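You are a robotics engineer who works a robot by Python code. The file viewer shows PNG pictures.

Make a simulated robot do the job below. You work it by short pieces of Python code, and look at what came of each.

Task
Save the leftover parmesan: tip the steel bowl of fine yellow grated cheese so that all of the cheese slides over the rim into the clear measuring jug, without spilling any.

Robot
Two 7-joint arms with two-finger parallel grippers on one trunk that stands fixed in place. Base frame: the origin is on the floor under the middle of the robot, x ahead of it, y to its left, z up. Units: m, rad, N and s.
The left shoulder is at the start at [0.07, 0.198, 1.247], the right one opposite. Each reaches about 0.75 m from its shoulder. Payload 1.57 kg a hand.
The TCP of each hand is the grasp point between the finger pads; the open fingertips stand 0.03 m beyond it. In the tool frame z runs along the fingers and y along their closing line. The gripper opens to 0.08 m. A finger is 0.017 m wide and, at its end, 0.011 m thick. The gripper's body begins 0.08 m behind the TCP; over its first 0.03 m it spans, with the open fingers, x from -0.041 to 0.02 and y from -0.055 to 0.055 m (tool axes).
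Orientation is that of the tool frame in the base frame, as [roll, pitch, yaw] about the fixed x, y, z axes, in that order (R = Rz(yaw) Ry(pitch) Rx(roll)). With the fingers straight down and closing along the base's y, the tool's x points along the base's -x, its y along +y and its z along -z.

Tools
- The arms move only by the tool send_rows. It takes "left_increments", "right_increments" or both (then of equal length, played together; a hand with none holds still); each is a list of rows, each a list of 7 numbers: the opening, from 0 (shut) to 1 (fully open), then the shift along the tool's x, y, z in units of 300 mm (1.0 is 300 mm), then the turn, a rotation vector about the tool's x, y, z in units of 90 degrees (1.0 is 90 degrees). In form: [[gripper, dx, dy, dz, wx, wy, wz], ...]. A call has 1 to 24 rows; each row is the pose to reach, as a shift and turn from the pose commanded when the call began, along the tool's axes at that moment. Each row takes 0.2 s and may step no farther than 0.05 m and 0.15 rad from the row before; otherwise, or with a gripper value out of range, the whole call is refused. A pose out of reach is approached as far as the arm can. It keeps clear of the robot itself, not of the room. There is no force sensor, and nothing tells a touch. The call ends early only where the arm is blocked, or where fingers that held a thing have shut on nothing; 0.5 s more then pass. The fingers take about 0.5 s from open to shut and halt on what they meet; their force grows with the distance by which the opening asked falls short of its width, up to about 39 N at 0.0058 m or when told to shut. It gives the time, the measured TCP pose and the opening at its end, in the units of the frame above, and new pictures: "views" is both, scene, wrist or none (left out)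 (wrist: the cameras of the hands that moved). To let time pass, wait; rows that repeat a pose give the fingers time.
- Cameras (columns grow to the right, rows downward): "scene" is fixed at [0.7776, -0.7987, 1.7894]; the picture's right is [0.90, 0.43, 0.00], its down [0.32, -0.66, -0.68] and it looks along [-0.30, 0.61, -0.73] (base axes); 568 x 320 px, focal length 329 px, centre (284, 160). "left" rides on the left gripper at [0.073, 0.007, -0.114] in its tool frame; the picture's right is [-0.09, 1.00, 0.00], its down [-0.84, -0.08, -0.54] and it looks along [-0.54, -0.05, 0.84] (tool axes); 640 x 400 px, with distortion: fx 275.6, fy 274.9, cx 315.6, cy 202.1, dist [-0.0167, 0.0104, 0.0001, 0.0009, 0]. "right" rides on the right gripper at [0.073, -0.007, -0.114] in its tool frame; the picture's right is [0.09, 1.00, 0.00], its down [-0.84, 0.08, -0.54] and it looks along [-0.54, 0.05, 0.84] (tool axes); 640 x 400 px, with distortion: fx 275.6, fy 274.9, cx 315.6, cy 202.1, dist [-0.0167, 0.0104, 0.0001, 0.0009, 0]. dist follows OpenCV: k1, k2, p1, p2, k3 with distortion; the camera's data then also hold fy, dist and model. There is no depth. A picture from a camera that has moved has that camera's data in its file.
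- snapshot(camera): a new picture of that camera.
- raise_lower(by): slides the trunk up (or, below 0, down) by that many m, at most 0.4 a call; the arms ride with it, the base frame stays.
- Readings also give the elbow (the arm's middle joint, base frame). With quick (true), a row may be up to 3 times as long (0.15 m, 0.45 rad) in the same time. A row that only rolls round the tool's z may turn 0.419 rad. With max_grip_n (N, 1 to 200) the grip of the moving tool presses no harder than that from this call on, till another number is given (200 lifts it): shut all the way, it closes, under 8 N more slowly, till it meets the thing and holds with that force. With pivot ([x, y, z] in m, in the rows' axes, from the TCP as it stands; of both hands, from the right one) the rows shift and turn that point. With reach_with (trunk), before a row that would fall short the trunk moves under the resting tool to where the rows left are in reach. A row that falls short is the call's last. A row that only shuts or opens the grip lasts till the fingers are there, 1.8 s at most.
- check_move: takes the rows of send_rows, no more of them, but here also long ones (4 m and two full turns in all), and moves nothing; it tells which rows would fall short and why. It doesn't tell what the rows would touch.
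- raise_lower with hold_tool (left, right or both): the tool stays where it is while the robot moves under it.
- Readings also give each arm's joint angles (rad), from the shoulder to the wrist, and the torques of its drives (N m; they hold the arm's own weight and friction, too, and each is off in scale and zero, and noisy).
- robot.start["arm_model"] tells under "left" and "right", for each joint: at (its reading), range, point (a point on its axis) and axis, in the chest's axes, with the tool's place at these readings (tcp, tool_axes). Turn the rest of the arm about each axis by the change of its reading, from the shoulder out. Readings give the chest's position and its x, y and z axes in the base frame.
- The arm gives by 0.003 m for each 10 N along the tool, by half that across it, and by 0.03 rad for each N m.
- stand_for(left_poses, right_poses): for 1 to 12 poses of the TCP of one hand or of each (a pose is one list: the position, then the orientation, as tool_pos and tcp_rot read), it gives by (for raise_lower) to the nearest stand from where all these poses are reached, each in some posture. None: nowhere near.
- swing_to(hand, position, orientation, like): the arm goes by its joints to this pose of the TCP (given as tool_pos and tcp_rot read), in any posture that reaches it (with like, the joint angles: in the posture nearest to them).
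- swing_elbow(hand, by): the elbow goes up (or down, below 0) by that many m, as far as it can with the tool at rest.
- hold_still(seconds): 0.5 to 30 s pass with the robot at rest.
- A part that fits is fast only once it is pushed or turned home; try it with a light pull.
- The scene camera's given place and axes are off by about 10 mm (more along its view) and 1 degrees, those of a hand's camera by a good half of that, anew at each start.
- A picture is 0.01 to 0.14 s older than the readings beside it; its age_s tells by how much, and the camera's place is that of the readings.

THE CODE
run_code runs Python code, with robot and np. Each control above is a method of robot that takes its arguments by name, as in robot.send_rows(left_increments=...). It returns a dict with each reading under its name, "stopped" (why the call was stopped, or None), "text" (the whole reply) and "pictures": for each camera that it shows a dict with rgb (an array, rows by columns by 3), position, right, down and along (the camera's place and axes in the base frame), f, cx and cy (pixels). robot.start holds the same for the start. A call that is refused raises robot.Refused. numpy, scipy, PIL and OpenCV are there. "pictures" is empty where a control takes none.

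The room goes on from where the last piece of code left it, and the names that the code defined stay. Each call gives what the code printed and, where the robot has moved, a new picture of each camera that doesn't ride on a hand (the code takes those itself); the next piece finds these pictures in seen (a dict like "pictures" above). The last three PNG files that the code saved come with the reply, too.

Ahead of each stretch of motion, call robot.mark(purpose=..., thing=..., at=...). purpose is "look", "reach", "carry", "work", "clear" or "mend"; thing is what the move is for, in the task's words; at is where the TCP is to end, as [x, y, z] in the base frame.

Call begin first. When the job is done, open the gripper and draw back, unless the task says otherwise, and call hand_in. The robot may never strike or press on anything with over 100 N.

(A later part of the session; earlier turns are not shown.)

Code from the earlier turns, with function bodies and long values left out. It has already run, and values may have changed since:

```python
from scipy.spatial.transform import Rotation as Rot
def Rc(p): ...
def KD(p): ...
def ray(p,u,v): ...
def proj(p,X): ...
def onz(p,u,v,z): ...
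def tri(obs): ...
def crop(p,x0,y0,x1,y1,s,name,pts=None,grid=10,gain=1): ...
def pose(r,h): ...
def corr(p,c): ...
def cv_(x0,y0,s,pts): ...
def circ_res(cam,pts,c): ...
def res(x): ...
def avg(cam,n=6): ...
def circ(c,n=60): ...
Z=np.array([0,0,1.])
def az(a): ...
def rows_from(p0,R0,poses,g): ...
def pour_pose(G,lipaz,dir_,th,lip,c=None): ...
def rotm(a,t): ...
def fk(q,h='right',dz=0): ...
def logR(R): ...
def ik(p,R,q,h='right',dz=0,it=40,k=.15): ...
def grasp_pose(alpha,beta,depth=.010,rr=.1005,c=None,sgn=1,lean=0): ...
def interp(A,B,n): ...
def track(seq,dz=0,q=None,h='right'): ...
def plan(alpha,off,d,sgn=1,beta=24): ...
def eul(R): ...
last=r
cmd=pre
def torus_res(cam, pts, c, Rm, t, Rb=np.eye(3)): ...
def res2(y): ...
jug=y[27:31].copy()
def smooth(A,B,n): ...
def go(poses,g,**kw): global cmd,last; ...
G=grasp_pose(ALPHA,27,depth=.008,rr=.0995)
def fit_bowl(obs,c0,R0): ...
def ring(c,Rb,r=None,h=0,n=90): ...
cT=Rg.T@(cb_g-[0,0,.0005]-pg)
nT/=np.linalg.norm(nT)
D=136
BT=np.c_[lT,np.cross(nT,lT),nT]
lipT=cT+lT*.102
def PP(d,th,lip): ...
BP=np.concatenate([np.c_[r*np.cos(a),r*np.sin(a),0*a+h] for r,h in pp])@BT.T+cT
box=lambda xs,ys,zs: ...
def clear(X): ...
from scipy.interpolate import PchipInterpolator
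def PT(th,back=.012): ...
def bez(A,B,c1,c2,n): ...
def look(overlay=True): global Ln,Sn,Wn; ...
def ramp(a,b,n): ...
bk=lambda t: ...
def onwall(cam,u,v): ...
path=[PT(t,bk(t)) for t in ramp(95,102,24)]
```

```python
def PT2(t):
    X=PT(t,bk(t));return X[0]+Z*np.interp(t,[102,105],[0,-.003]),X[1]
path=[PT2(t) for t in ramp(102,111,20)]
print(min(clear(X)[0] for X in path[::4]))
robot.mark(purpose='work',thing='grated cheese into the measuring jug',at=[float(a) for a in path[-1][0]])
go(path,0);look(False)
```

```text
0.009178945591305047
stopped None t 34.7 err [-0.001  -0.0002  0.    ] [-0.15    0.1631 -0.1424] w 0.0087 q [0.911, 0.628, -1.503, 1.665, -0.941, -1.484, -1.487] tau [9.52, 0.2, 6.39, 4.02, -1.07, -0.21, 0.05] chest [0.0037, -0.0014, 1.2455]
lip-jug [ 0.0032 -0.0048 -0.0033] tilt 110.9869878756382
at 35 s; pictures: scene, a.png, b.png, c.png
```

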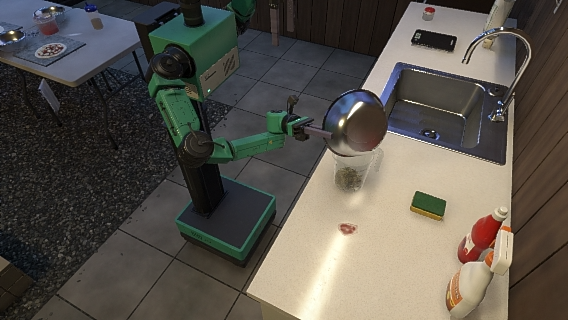

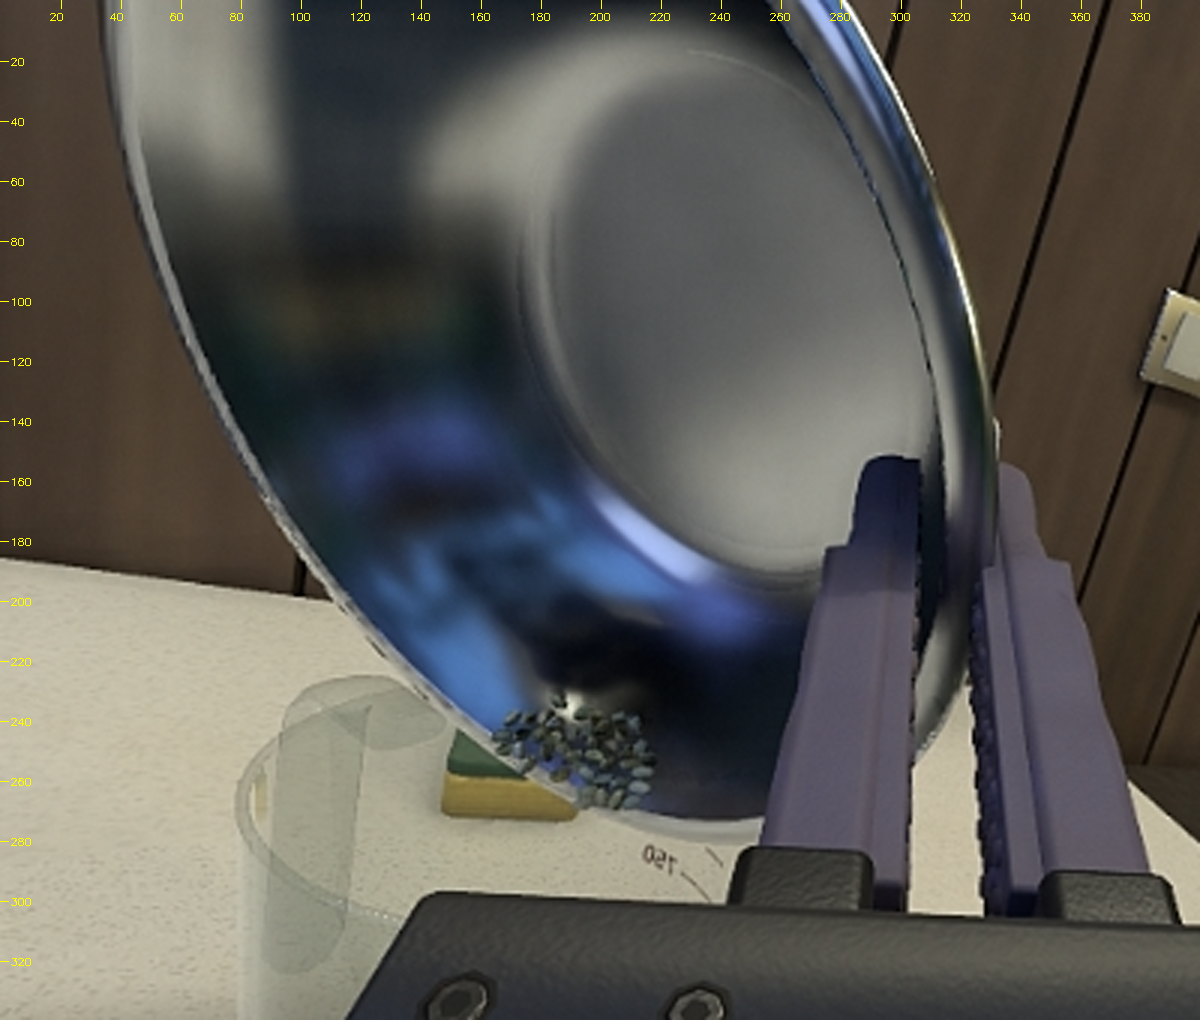

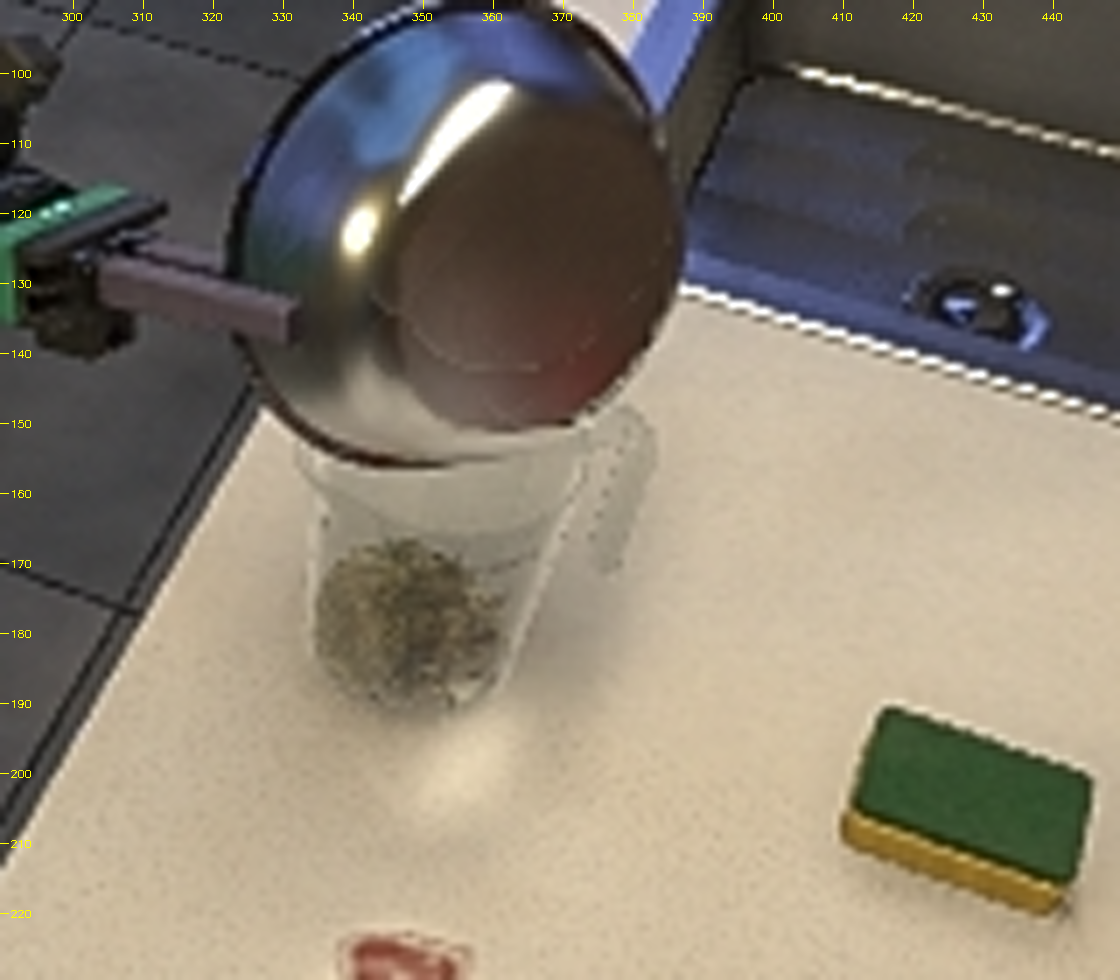

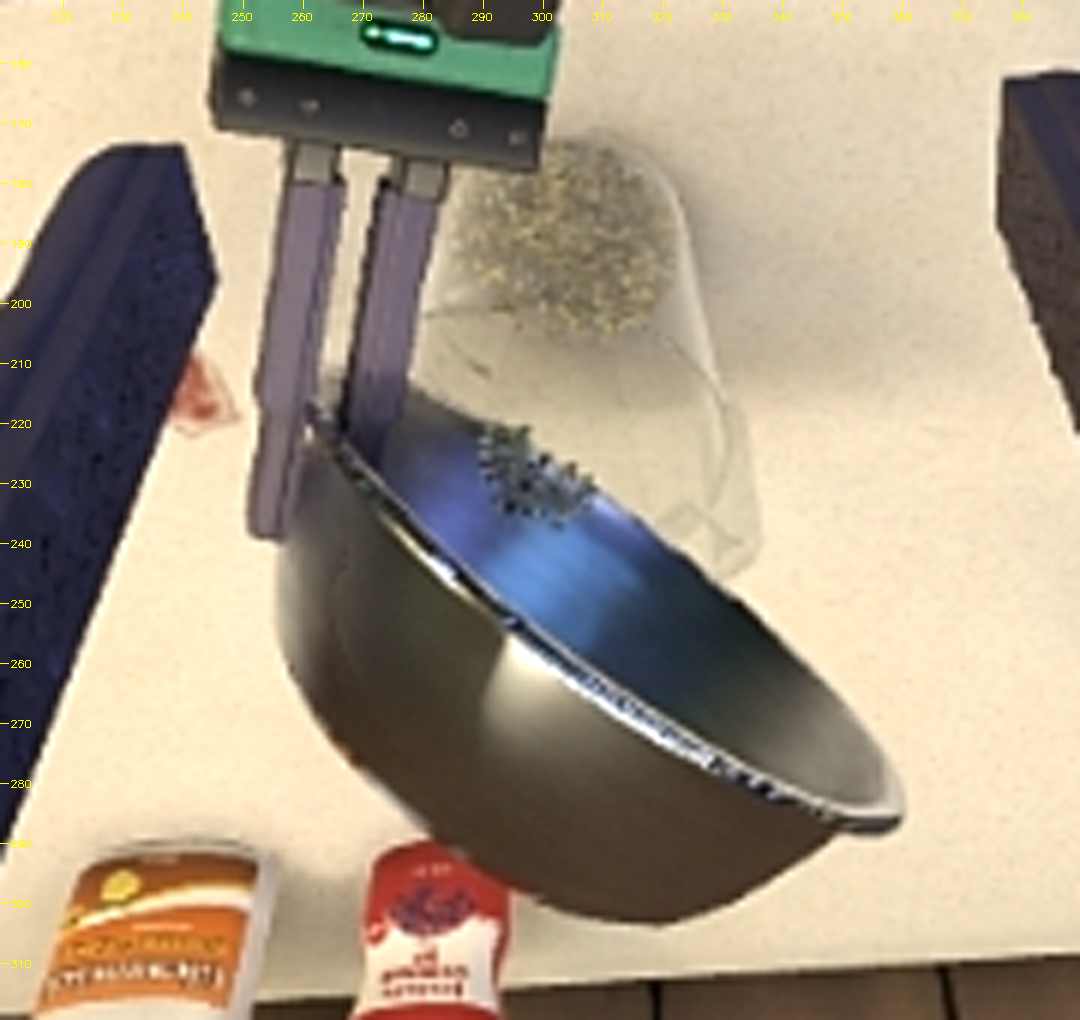

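```python
path=[PT2(t) for t in ramp(111,132,14)]
print(np.min([clear(X) for X in path[::3]],0))
ck=robot.check_move(right_increments=rows_from(*cmd,path,0))['text'];print(ck)
if 'every row' in ck:
    robot.mark(purpose='work',thing='grated cheese into the measuring jug',at=[float(a) for a in path[-1][0]])
    go(path,0);look(False)
```

```text
[0.0091 0.061 ]
every row is in reach
stopped None t 38.0 err [ 0.0008  0.0004 -0.0009] [0.1549 0.05   0.1501] w 0.0087 q [0.915, 0.555, -1.634, 1.408, -1.271, -1.58, -1.407] tau [9.02, 0.31, 5.51, 3.26, -0.04, -0.14, -0.03] chest [0.0033, -0.0015, 1.2455]
lip-jug [ 0.005  -0.0033 -0.0017] tilt 131.85649731146736
at 38 s; pictures: scene, a.png, b.png, c.png
```

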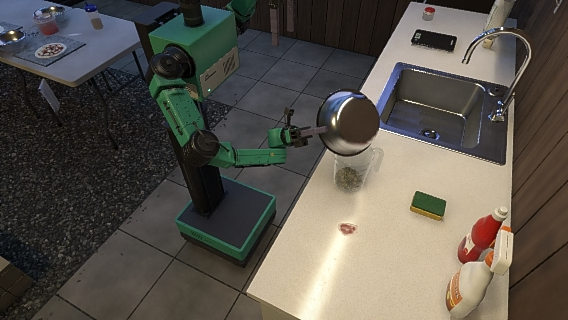

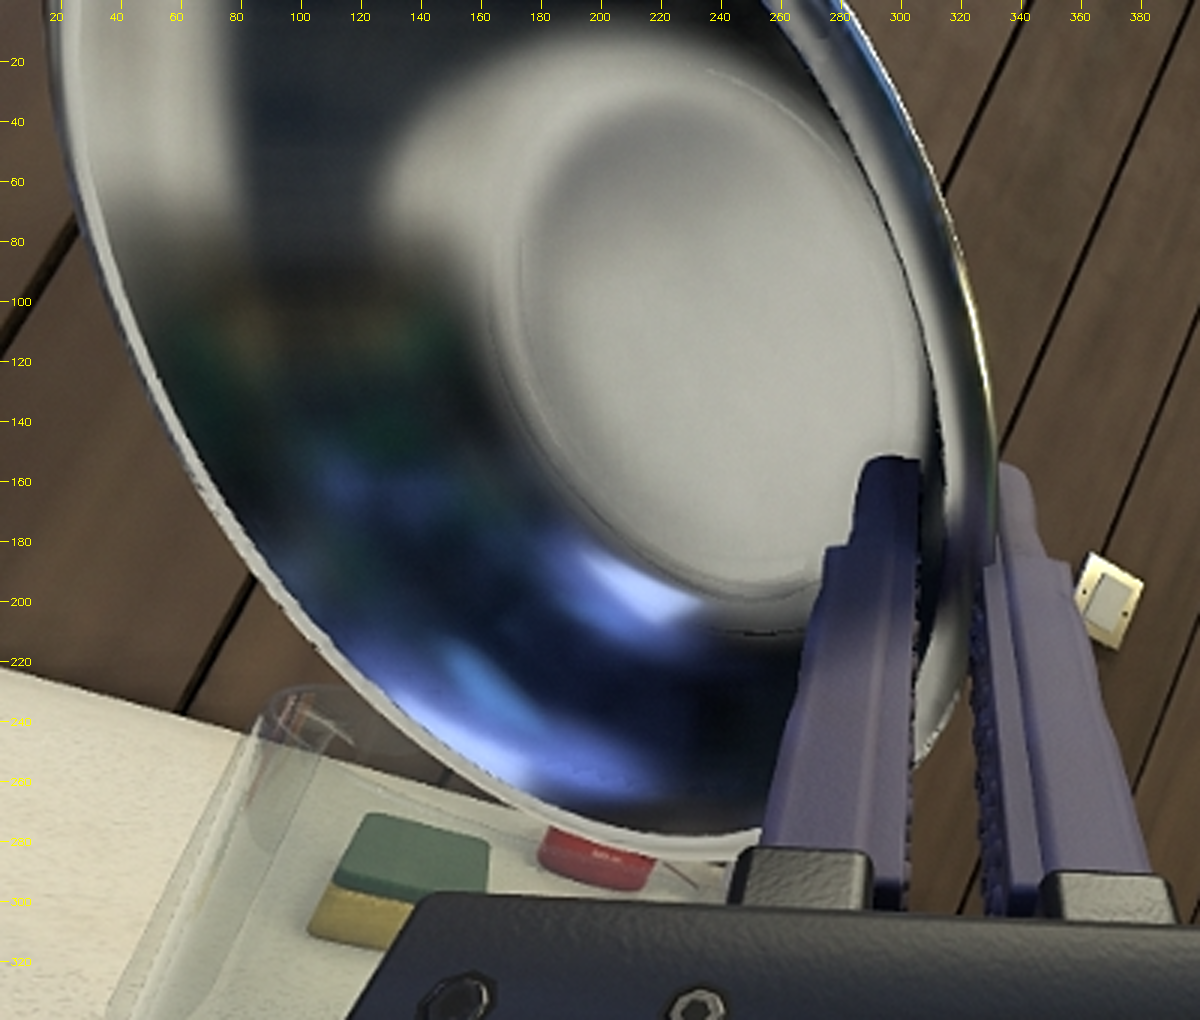

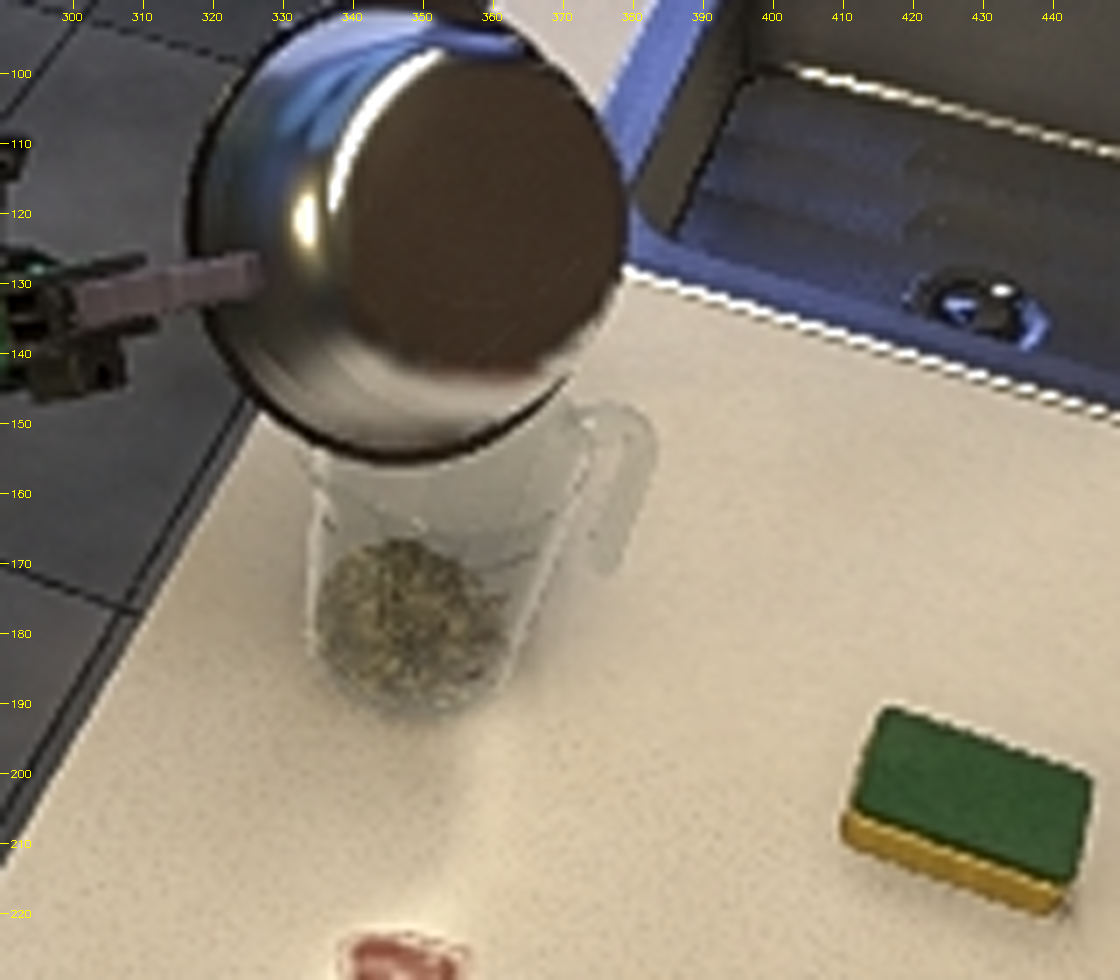

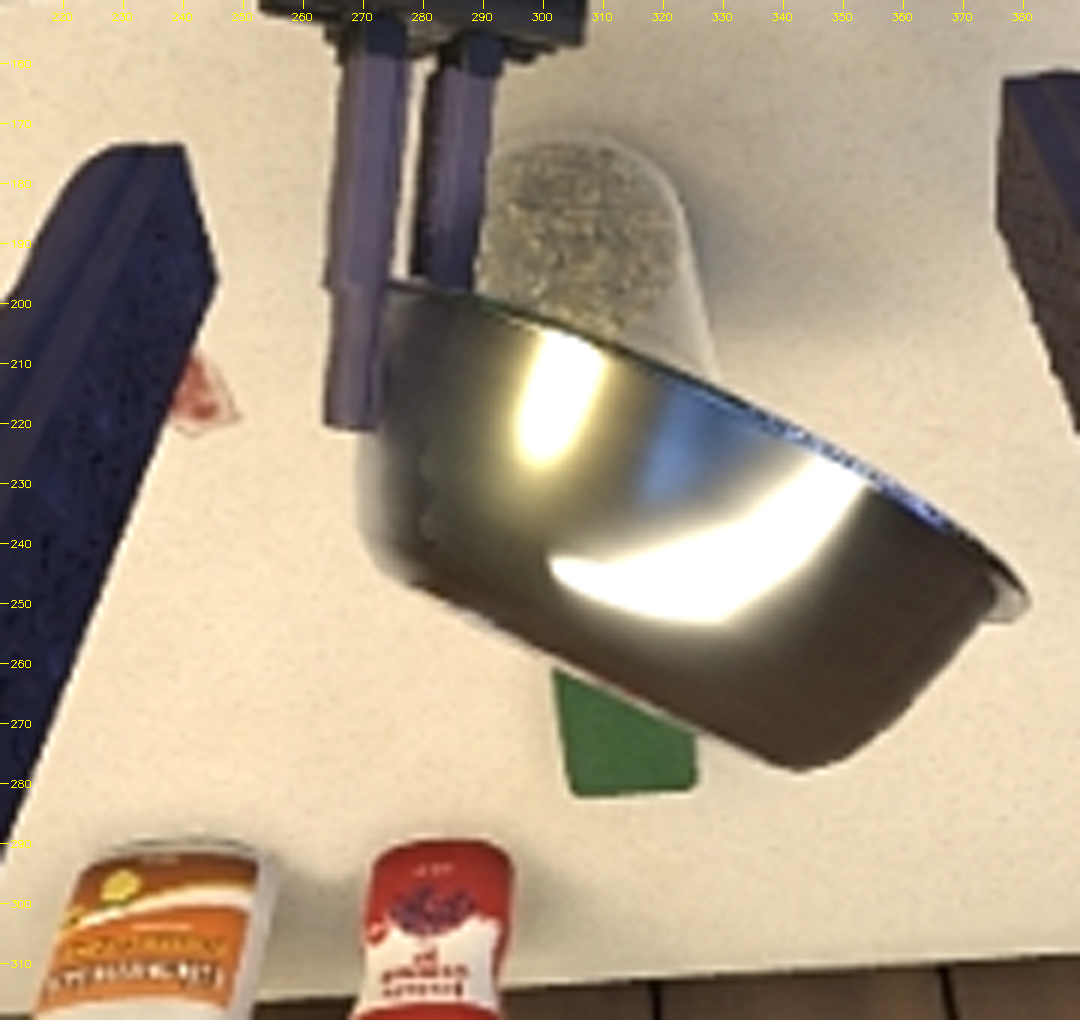

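```python
w5=cv_(0,0,3,[(45,20),(75,220),(140,410),(250,575),(400,730),(540,820),(700,862),(945,735),(998,470),(965,240),(860,20)])
p,R=pose(last,'right');c5,R5,f=fit_bowl([(Wn,w5,1)],p+R@cT,R@BT);print(R.T@(c5-p),cT,np.degrees(np.arccos(R5[:,2]@R@nT)),f)
end=(G[0]+[.002,.011,.04],G[1]);Be=end[1]@BT;lipE=end[0]+end[1]@lipT;lip0=cmd[0]+cmd[1]@lipT
ks=[0,.15,.4,.7,.88,1]
LP=PchipInterpolator(ks,[lip0,lip0+[.003,-.004,.03],lip0+[0,-.05,.05],[.632,-.225,1.085],[.624,-.315,1.06],lipE])
from scipy.spatial.transform import RotationSpline
RS=RotationSpline([0,.35,.7,1],Rot.from_matrix([cmd[1],PP(130,82,lip0)[1],PP(113,33,lip0)[1],end[1]]))
path=[]
for s in ramp(0,1,24):
    s=min(s,1);R=RS(s).as_matrix();path.append((LP(s)-R@lipT,R))
A=cmd
for X in path:
    print(X[0],np.round(clear(X),3),round((X[0]+BP@X[1].T)[:,2].min(),3),round(np.linalg.norm(X[0]-A[0]),3),round(np.linalg.norm(logR(X[1]@A[1].T)),3));A=X
print(robot.check_move(right_increments=rows_from(*cmd,path,0))['text'])
```

```text
[ 0.005  -0.0866  0.0308] [ 0.0081 -0.0872  0.0339] 3.706156590640983 [-0.4558 -0.1357  1.4004  0.1601 -0.3537 -0.2961 -0.0092  0.632  -2.3737
  0.5419  0.0875]
[ 0.5503 -0.1078  1.1366] [0.013 0.06 ] 1.054 0.008 0.045
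[ 0.5562 -0.1127  1.1495] [0.021 0.06 ] 1.062 0.015 0.089
[ 0.5637 -0.12    1.1636] [0.03  0.065] 1.071 0.018 0.111
[ 0.5709 -0.1281  1.1746] [0.037 0.073] 1.078 0.016 0.111
[ 0.5778 -0.138   1.1828] [0.042 0.083] 1.083 0.015 0.111
[ 0.5844 -0.1512  1.1894] [0.045 0.094] 1.088 0.016 0.112
[ 0.5905 -0.1667  1.1942] [0.046 0.105] 1.093 0.017 0.112
[ 0.5959 -0.1837  1.1967] [0.047 0.116] 1.096 0.018 0.114
[ 0.6004 -0.2013  1.1966] [0.047 0.124] 1.098 0.018 0.116
[ 0.6038 -0.2186  1.1936] [0.046 0.132] 1.098 0.018 0.118
[ 0.6048 -0.2362  1.1882] [0.046 0.139] 1.097 0.019 0.119
[ 0.6034 -0.2547  1.1809] [0.047 0.146] 1.091 0.02 0.119
[ 0.6    -0.2736  1.1719] [0.05  0.154] 1.083 0.021 0.118
[ 0.595  -0.293   1.1616] [0.056 0.162] 1.073 0.022 0.116
[ 0.5891 -0.3125  1.1503] [0.066 0.172] 1.063 0.023 0.114
[ 0.5828 -0.3322  1.1383] [0.079 0.184] 1.052 0.024 0.11
[ 0.5766 -0.3526  1.1257] [0.096 0.197] 1.042 0.025 0.107
[ 0.5698 -0.377   1.1116] [0.118 0.216] 1.032 0.029 0.103
[ 0.5628 -0.4018  1.0962] [0.143 0.237] 1.021 0.03 0.101
[ 0.5564 -0.423   1.0795] [0.165 0.257] 1.008 0.028 0.099
[ 0.5509 -0.4372  1.0614] [0.183 0.272] 0.994 0.024 0.099
[ 0.5457 -0.4475  1.0398] [0.197 0.284] 0.976 0.024 0.099
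[ 0.5416 -0.453   1.021 ] [0.208 0.291] 0.96 0.02 0.08
[ 0.5396 -0.4548  1.0113] [0.212 0.295] 0.949 0.01 0.04
every row is in reach
at 38 s; pictures: scene
```

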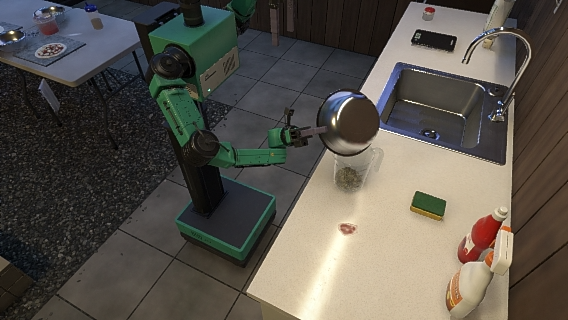

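```python
robot.mark(purpose='carry',thing='empty steel bowl',at=[float(a) for a in end[0]-Z*.04])
go(path,0)
W6=avg('right',1);L6=avg('left',1);S6=avg('scene',1)
p,R=pose(last,'right');c6=p+R@cT;R6=R@BT;print(c6,R6[:,2])
crop(W6,0,0,400,320,3,'a.png',pts=proj(W6,ring(c6,R6)),grid=20)
crop(S6,230,120,410,320,5,'b.png',pts=proj(S6,ring(c6,R6)))
crop(L6,230,140,390,280,7,'c.png',gain=1.2)
```

```text
stopped None t 43.2 err [ 0.0017  0.0001 -0.0006] [ 0.0028 -0.0201  0.067 ] w 0.0087 q [0.469, 0.96, -0.161, 1.524, 1.023, -1.408, -1.653] tau [8.12, 6.69, 6.32, 5.17, -0.95, 0.43, -0.03] chest [0.003, -0.0031, 1.248]
[ 0.6346 -0.4496  1.0202] [-0.018  -0.0299  0.9994]
at 43 s; pictures: scene, a.png, b.png, c.png
```

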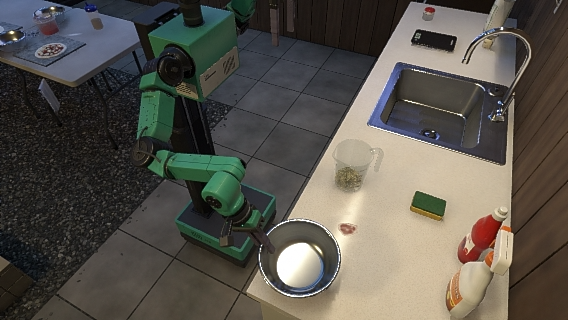

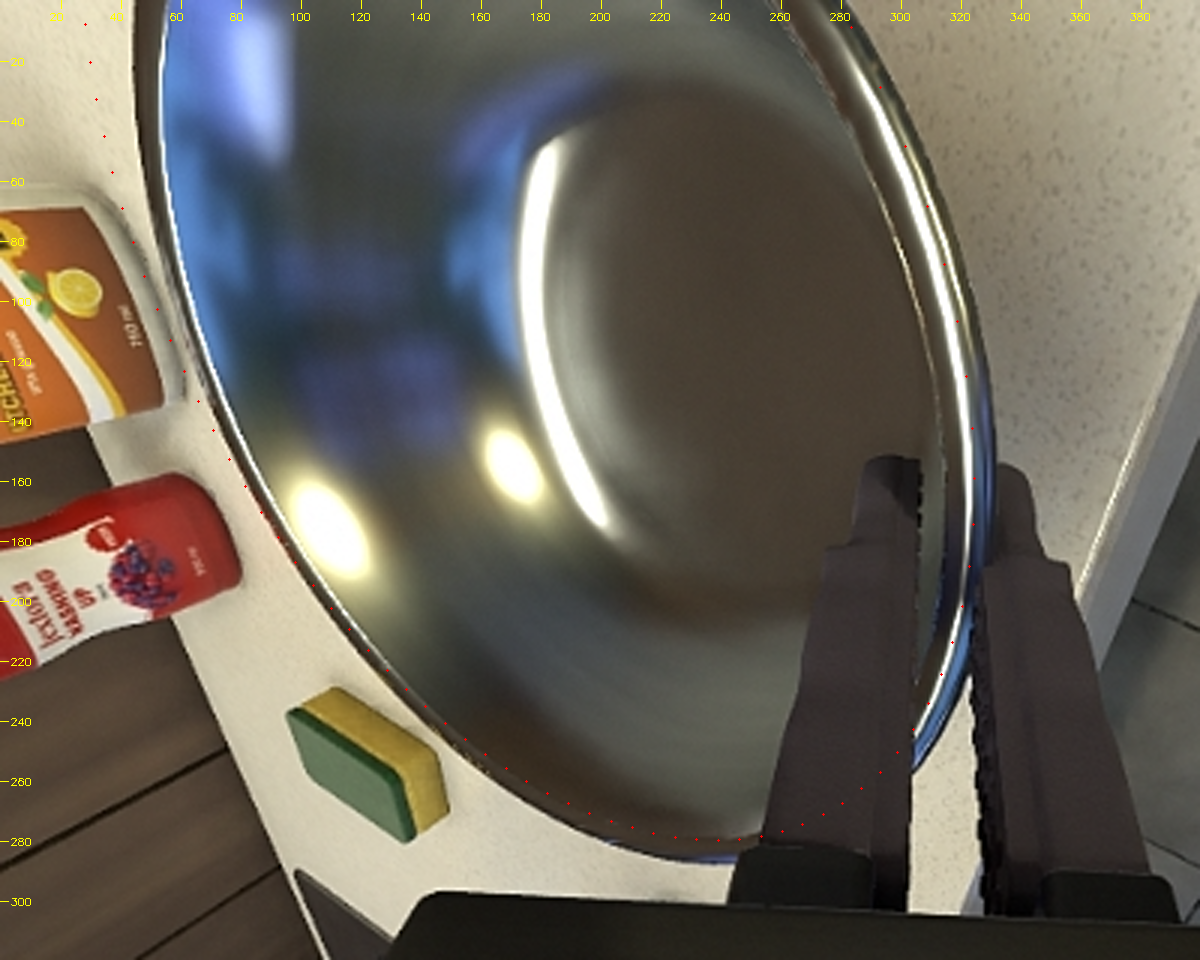

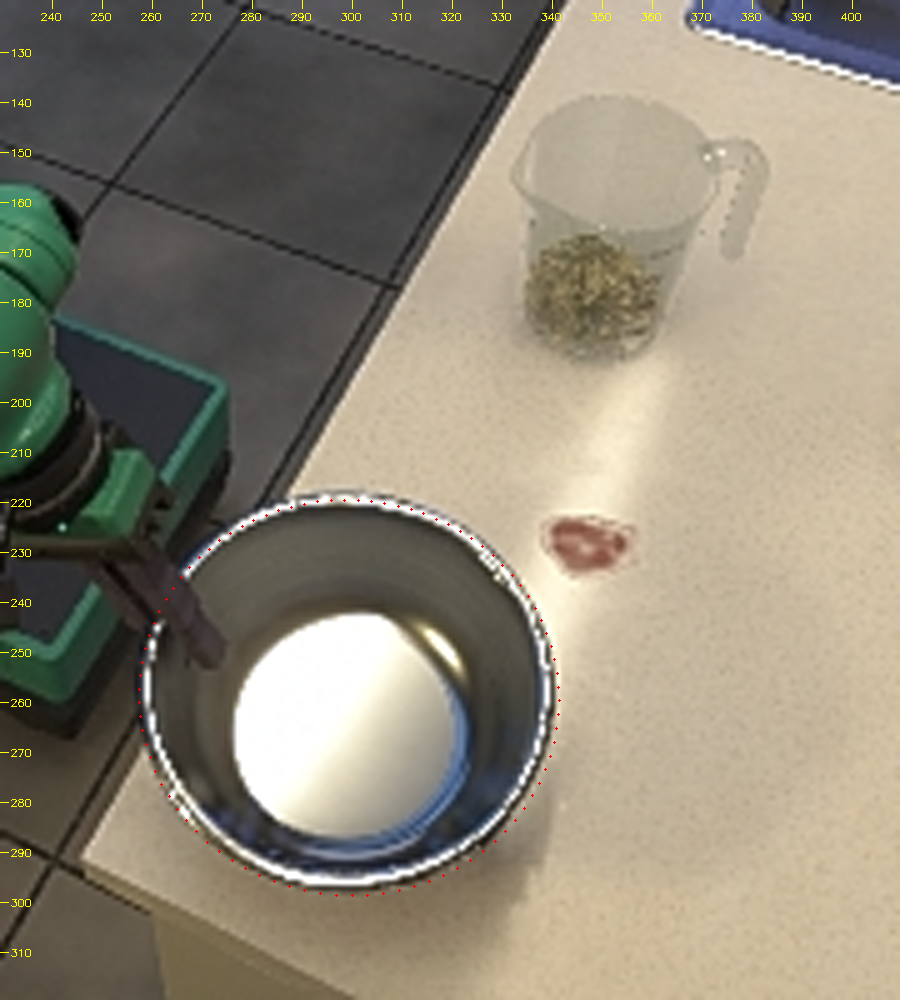

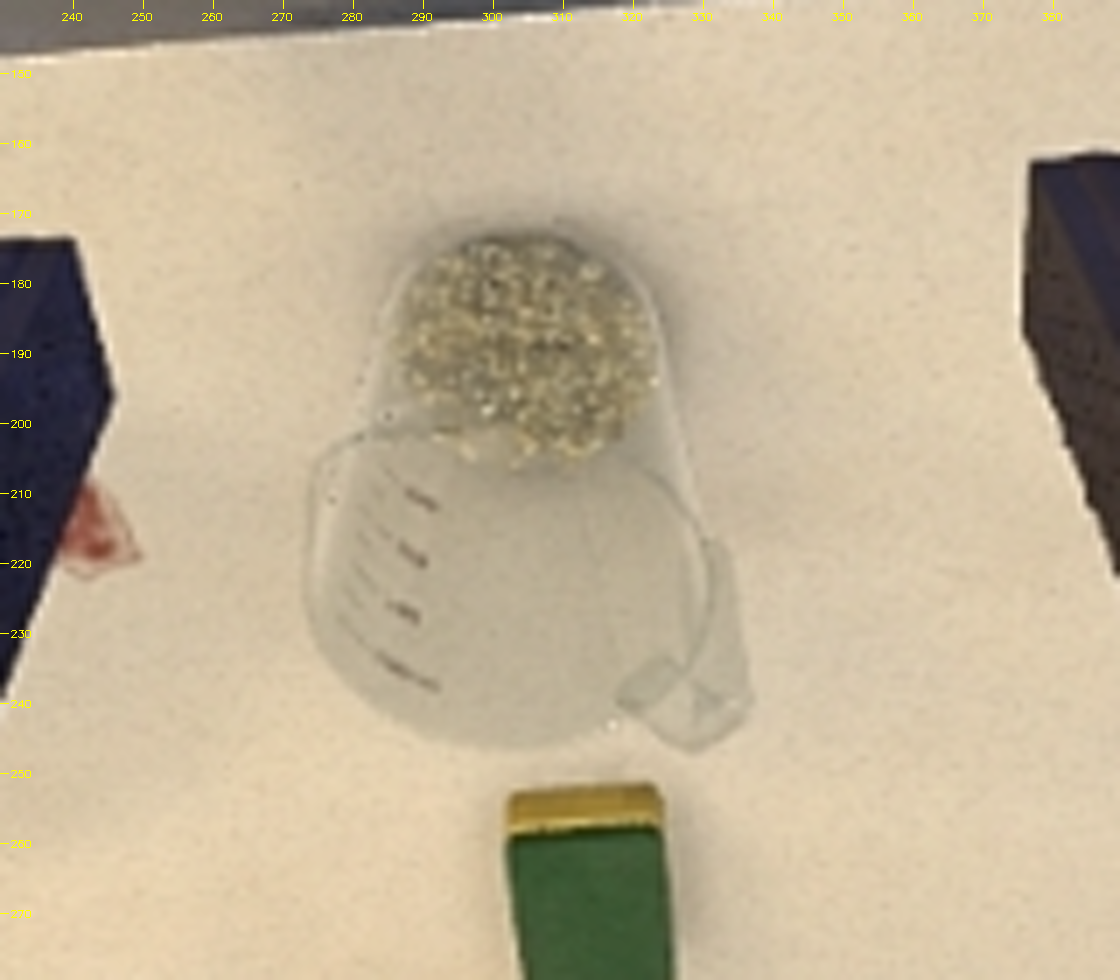

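```python
w6=cv_(0,0,3,[(135,10),(135,130),(160,290),(215,440),(320,605),(470,770),(600,843),(700,863),(945,715),(996,480),(970,260),(920,110),(862,8)])
s6=cv_(230,120,5,[(342,491),(470,533),(555,690),(500,830),(345,890),(200,830),(140,680)])
for obs in ([(W6,w6,1)],[(W6,w6,1),(S6,s6,2)]):
    c7,R7,f=fit_bowl(obs,c6,R6);print(c7,R7[:,2],np.round(f,1))
crop(L6,40,140,220,280,6,'c.png',gain=1.5,pts=proj(L6,ring(c7,R7)))
```

```text
[ 0.6319 -0.4468  1.0171] [-0.0078 -0.0881  0.9961] [-0.4 -0.1  0.7  0.7 -1.2 -0.   0.1  0.   0.4 -0.7  0.   0.8 -0.4]
[ 0.6318 -0.4464  1.0169] [-0.0107 -0.0864  0.9962] [-0.4 -0.1  0.7  0.7 -1.2  0.1  0.2  0.  -0.  -1.   0.1  1.1  0.  -0.1
 -0.9 -0.1  0.1 -1.1 -1.  -0.3]
at 43 s; pictures: c.png
```

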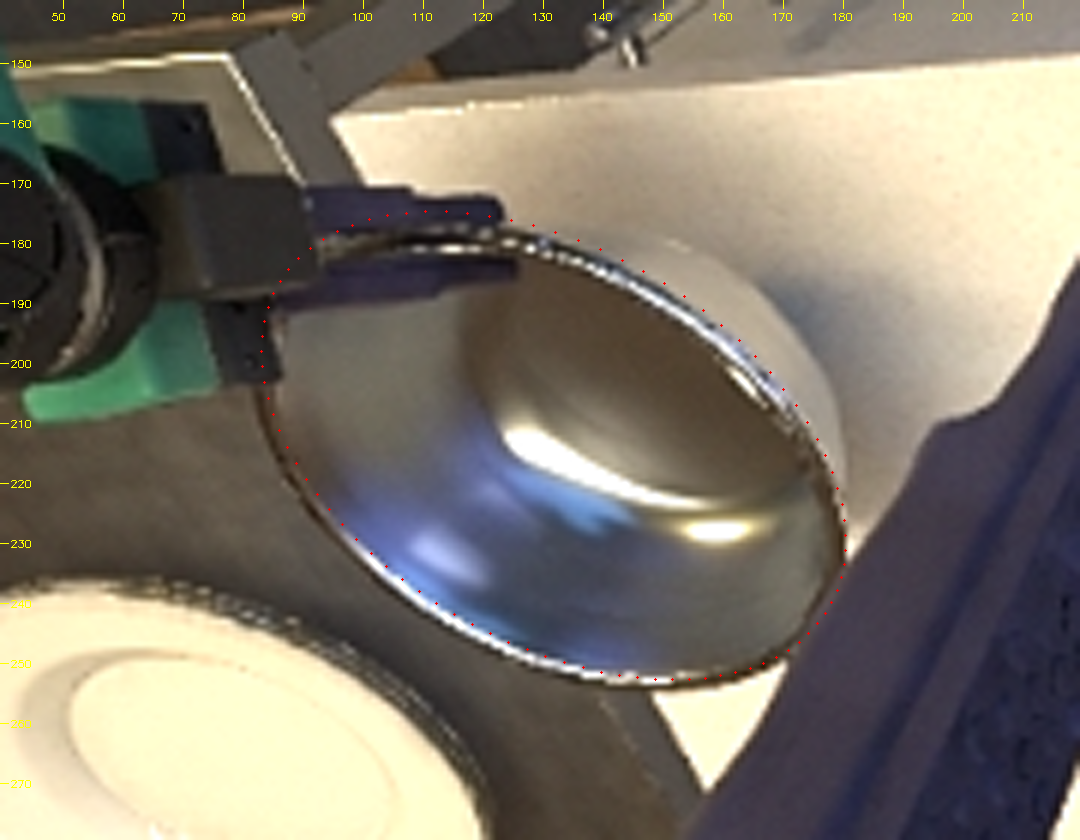

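```python
l6=cv_(40,140,6,[(254,380),(300,500),(420,613),(660,689),(790,655),(815,450),(700,320),(520,230)])
c7,R7,f=fit_bowl([(W6,w6,1),(S6,s6,2),(L6,l6,.7)],c6,R6);print(c7,R7[:,2])
w=np.cross(R7[:,2],Z)*.85;Q=Rot.from_rotvec(w).as_matrix()
p,R=pose(last,'right')
down=(np.array([.634,-.449,.9785])+Q@(p-c7),Q@cmd[1]);print(down[0],G[0])
robot.mark(purpose='carry',thing='empty steel bowl',at=[float(a) for a in down[0]])
go(smooth(cmd,down,6),0)
W7=avg('right',1);L7=avg('left',1);S7=avg('scene',1)
X=ring(np.array([.634,-.449,.9785]),np.eye(3))
crop(W7,0,0,440,320,3,'a.png',pts=proj(W7,X),grid=20)
crop(S7,220,200,370,320,7,'b.png',pts=proj(S7,X))
crop(L7,40,120,220,260,6,'c.png',gain=1.5,pts=proj(L7,X))
```

```text
[ 0.6317 -0.4469  1.0174] [-0.0064 -0.0842  0.9964]
[ 0.5435 -0.4572  0.9728] [ 0.5376 -0.4658  0.9713]
stopped None t 44.8 err [-0.0003 -0.0014 -0.0014] [ 0.2455 -0.0641 -0.0717] w 0.0087 q [0.44, 0.927, -0.229, 1.482, 0.927, -1.311, -1.662] tau [8.24, 6.76, 6.5, 5.44, -0.9, 0.49, -0.03] chest [0.0029, -0.0031, 1.248]
at 45 s; pictures: scene, a.png, b.png, c.png
```

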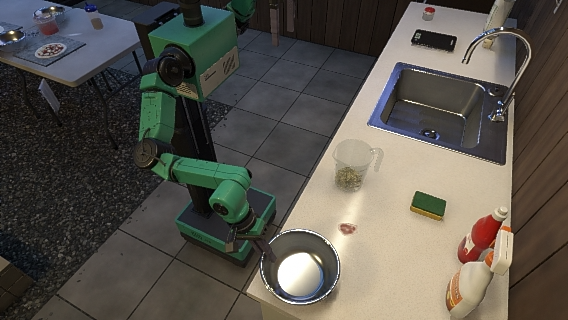

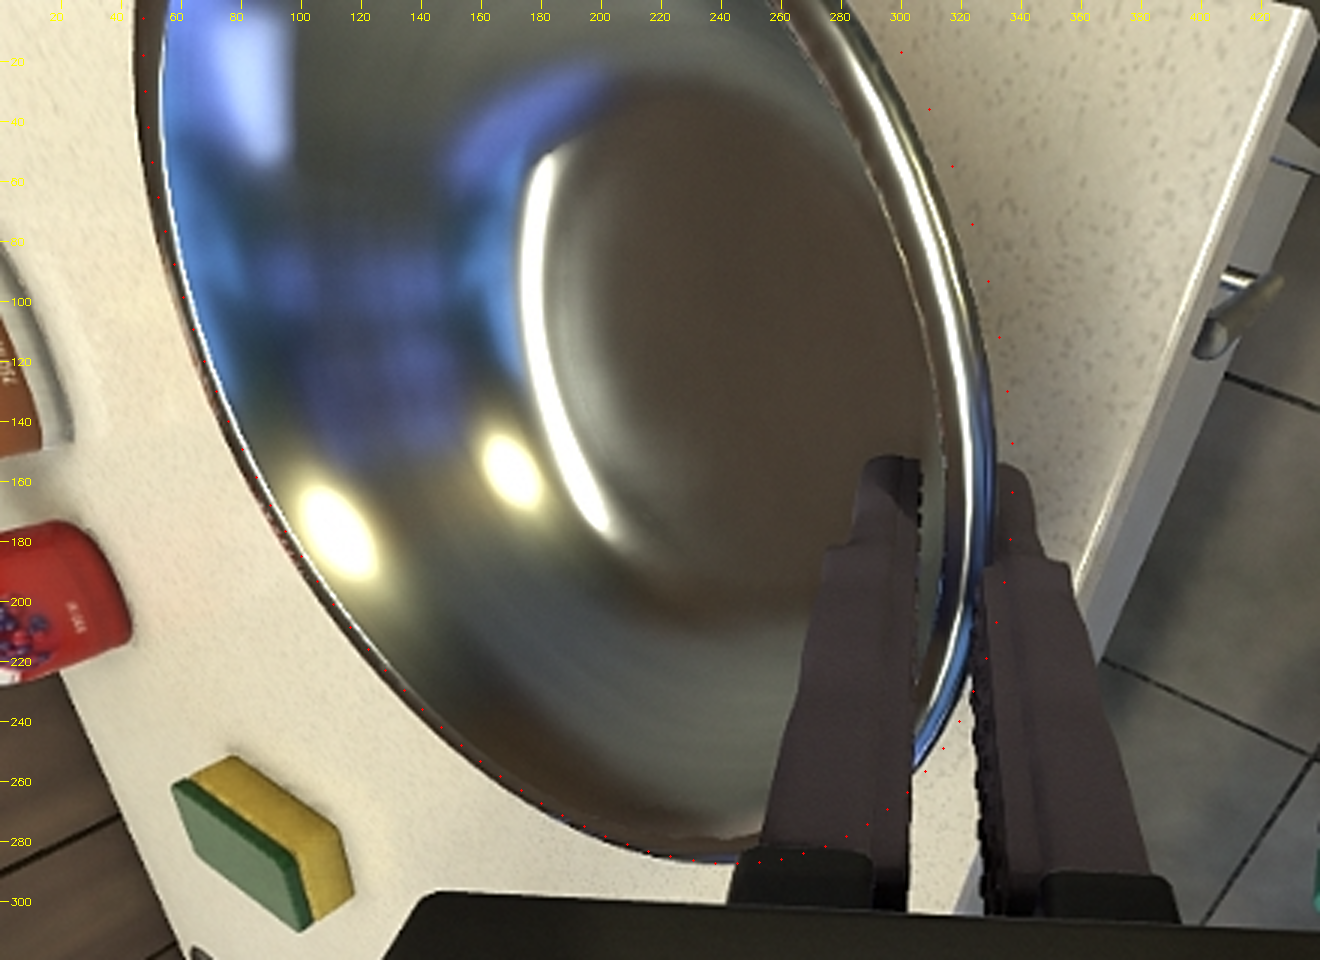

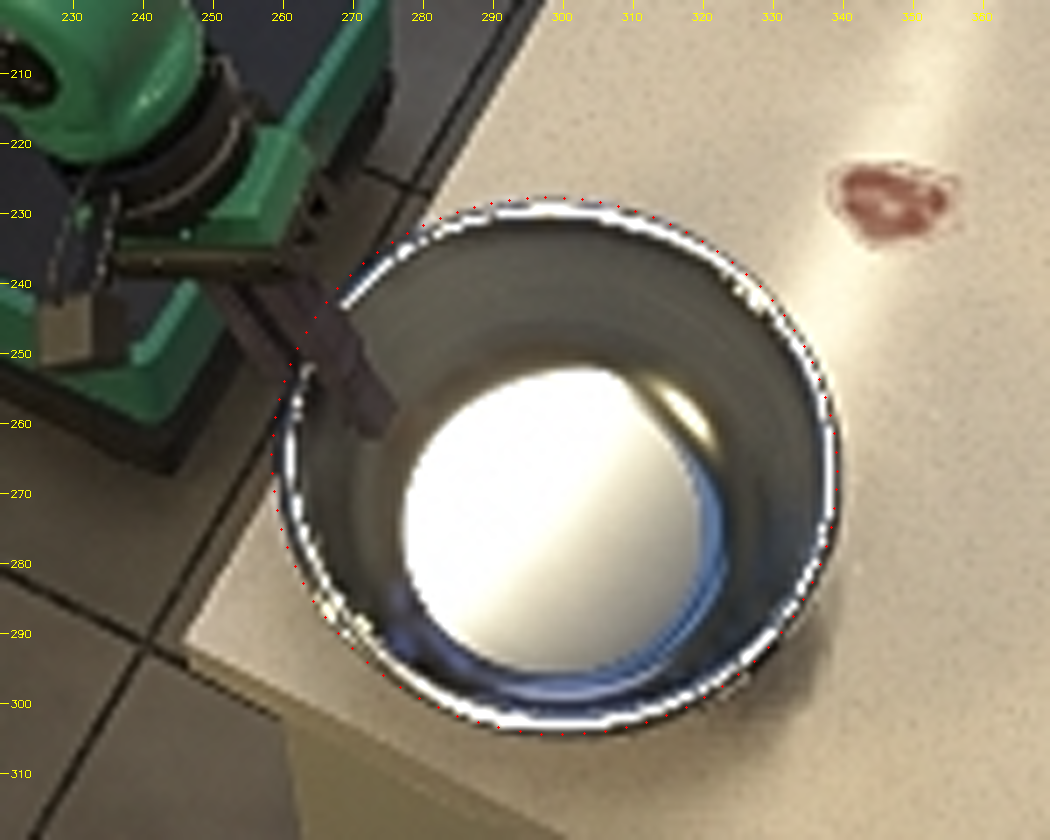

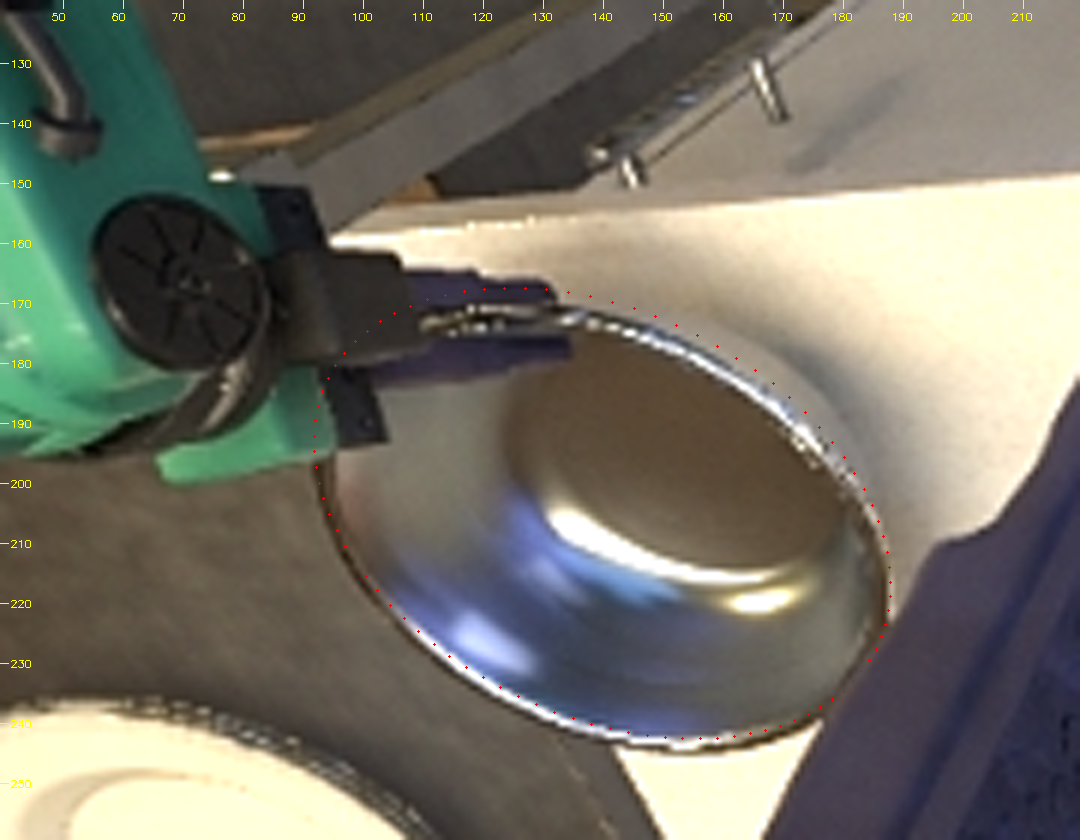

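```python
d2=(cmd[0]-Z*.002,cmd[1]);away=(d2[0]-d2[1][:,2]*.14,d2[1])
robot.mark(purpose='clear',thing='empty steel bowl',at=[float(a) for a in away[0]])
go([d2,d2,d2]+smooth(d2,away,8),[0,.22,.45,.55,.62,.7,.8,.9,1,1,1])
W8=avg('right',1);L8=avg('left',3);S8=avg('scene',3)
crop(W8,0,0,640,400,2,'a.png',grid=0)
crop(S8,230,110,460,320,5,'b.png',grid=0)
crop(L8,70,120,400,310,4,'c.png',grid=0,gain=1.2)
```

```text
stopped None t 48.0 err [-0.0005  0.0005  0.0012] [-0.0791 -0.225  -0.0633] w 0.0801 q [0.241, 1.121, 0.169, 1.854, 1.124, -1.621, -1.545] tau [6.09, 6.68, 5.93, 2.98, -0.81, 0.21, -0.02] chest [0.0024, -0.0021, 1.2464]
at 48 s; pictures: scene, a.png, b.png, c.png
```

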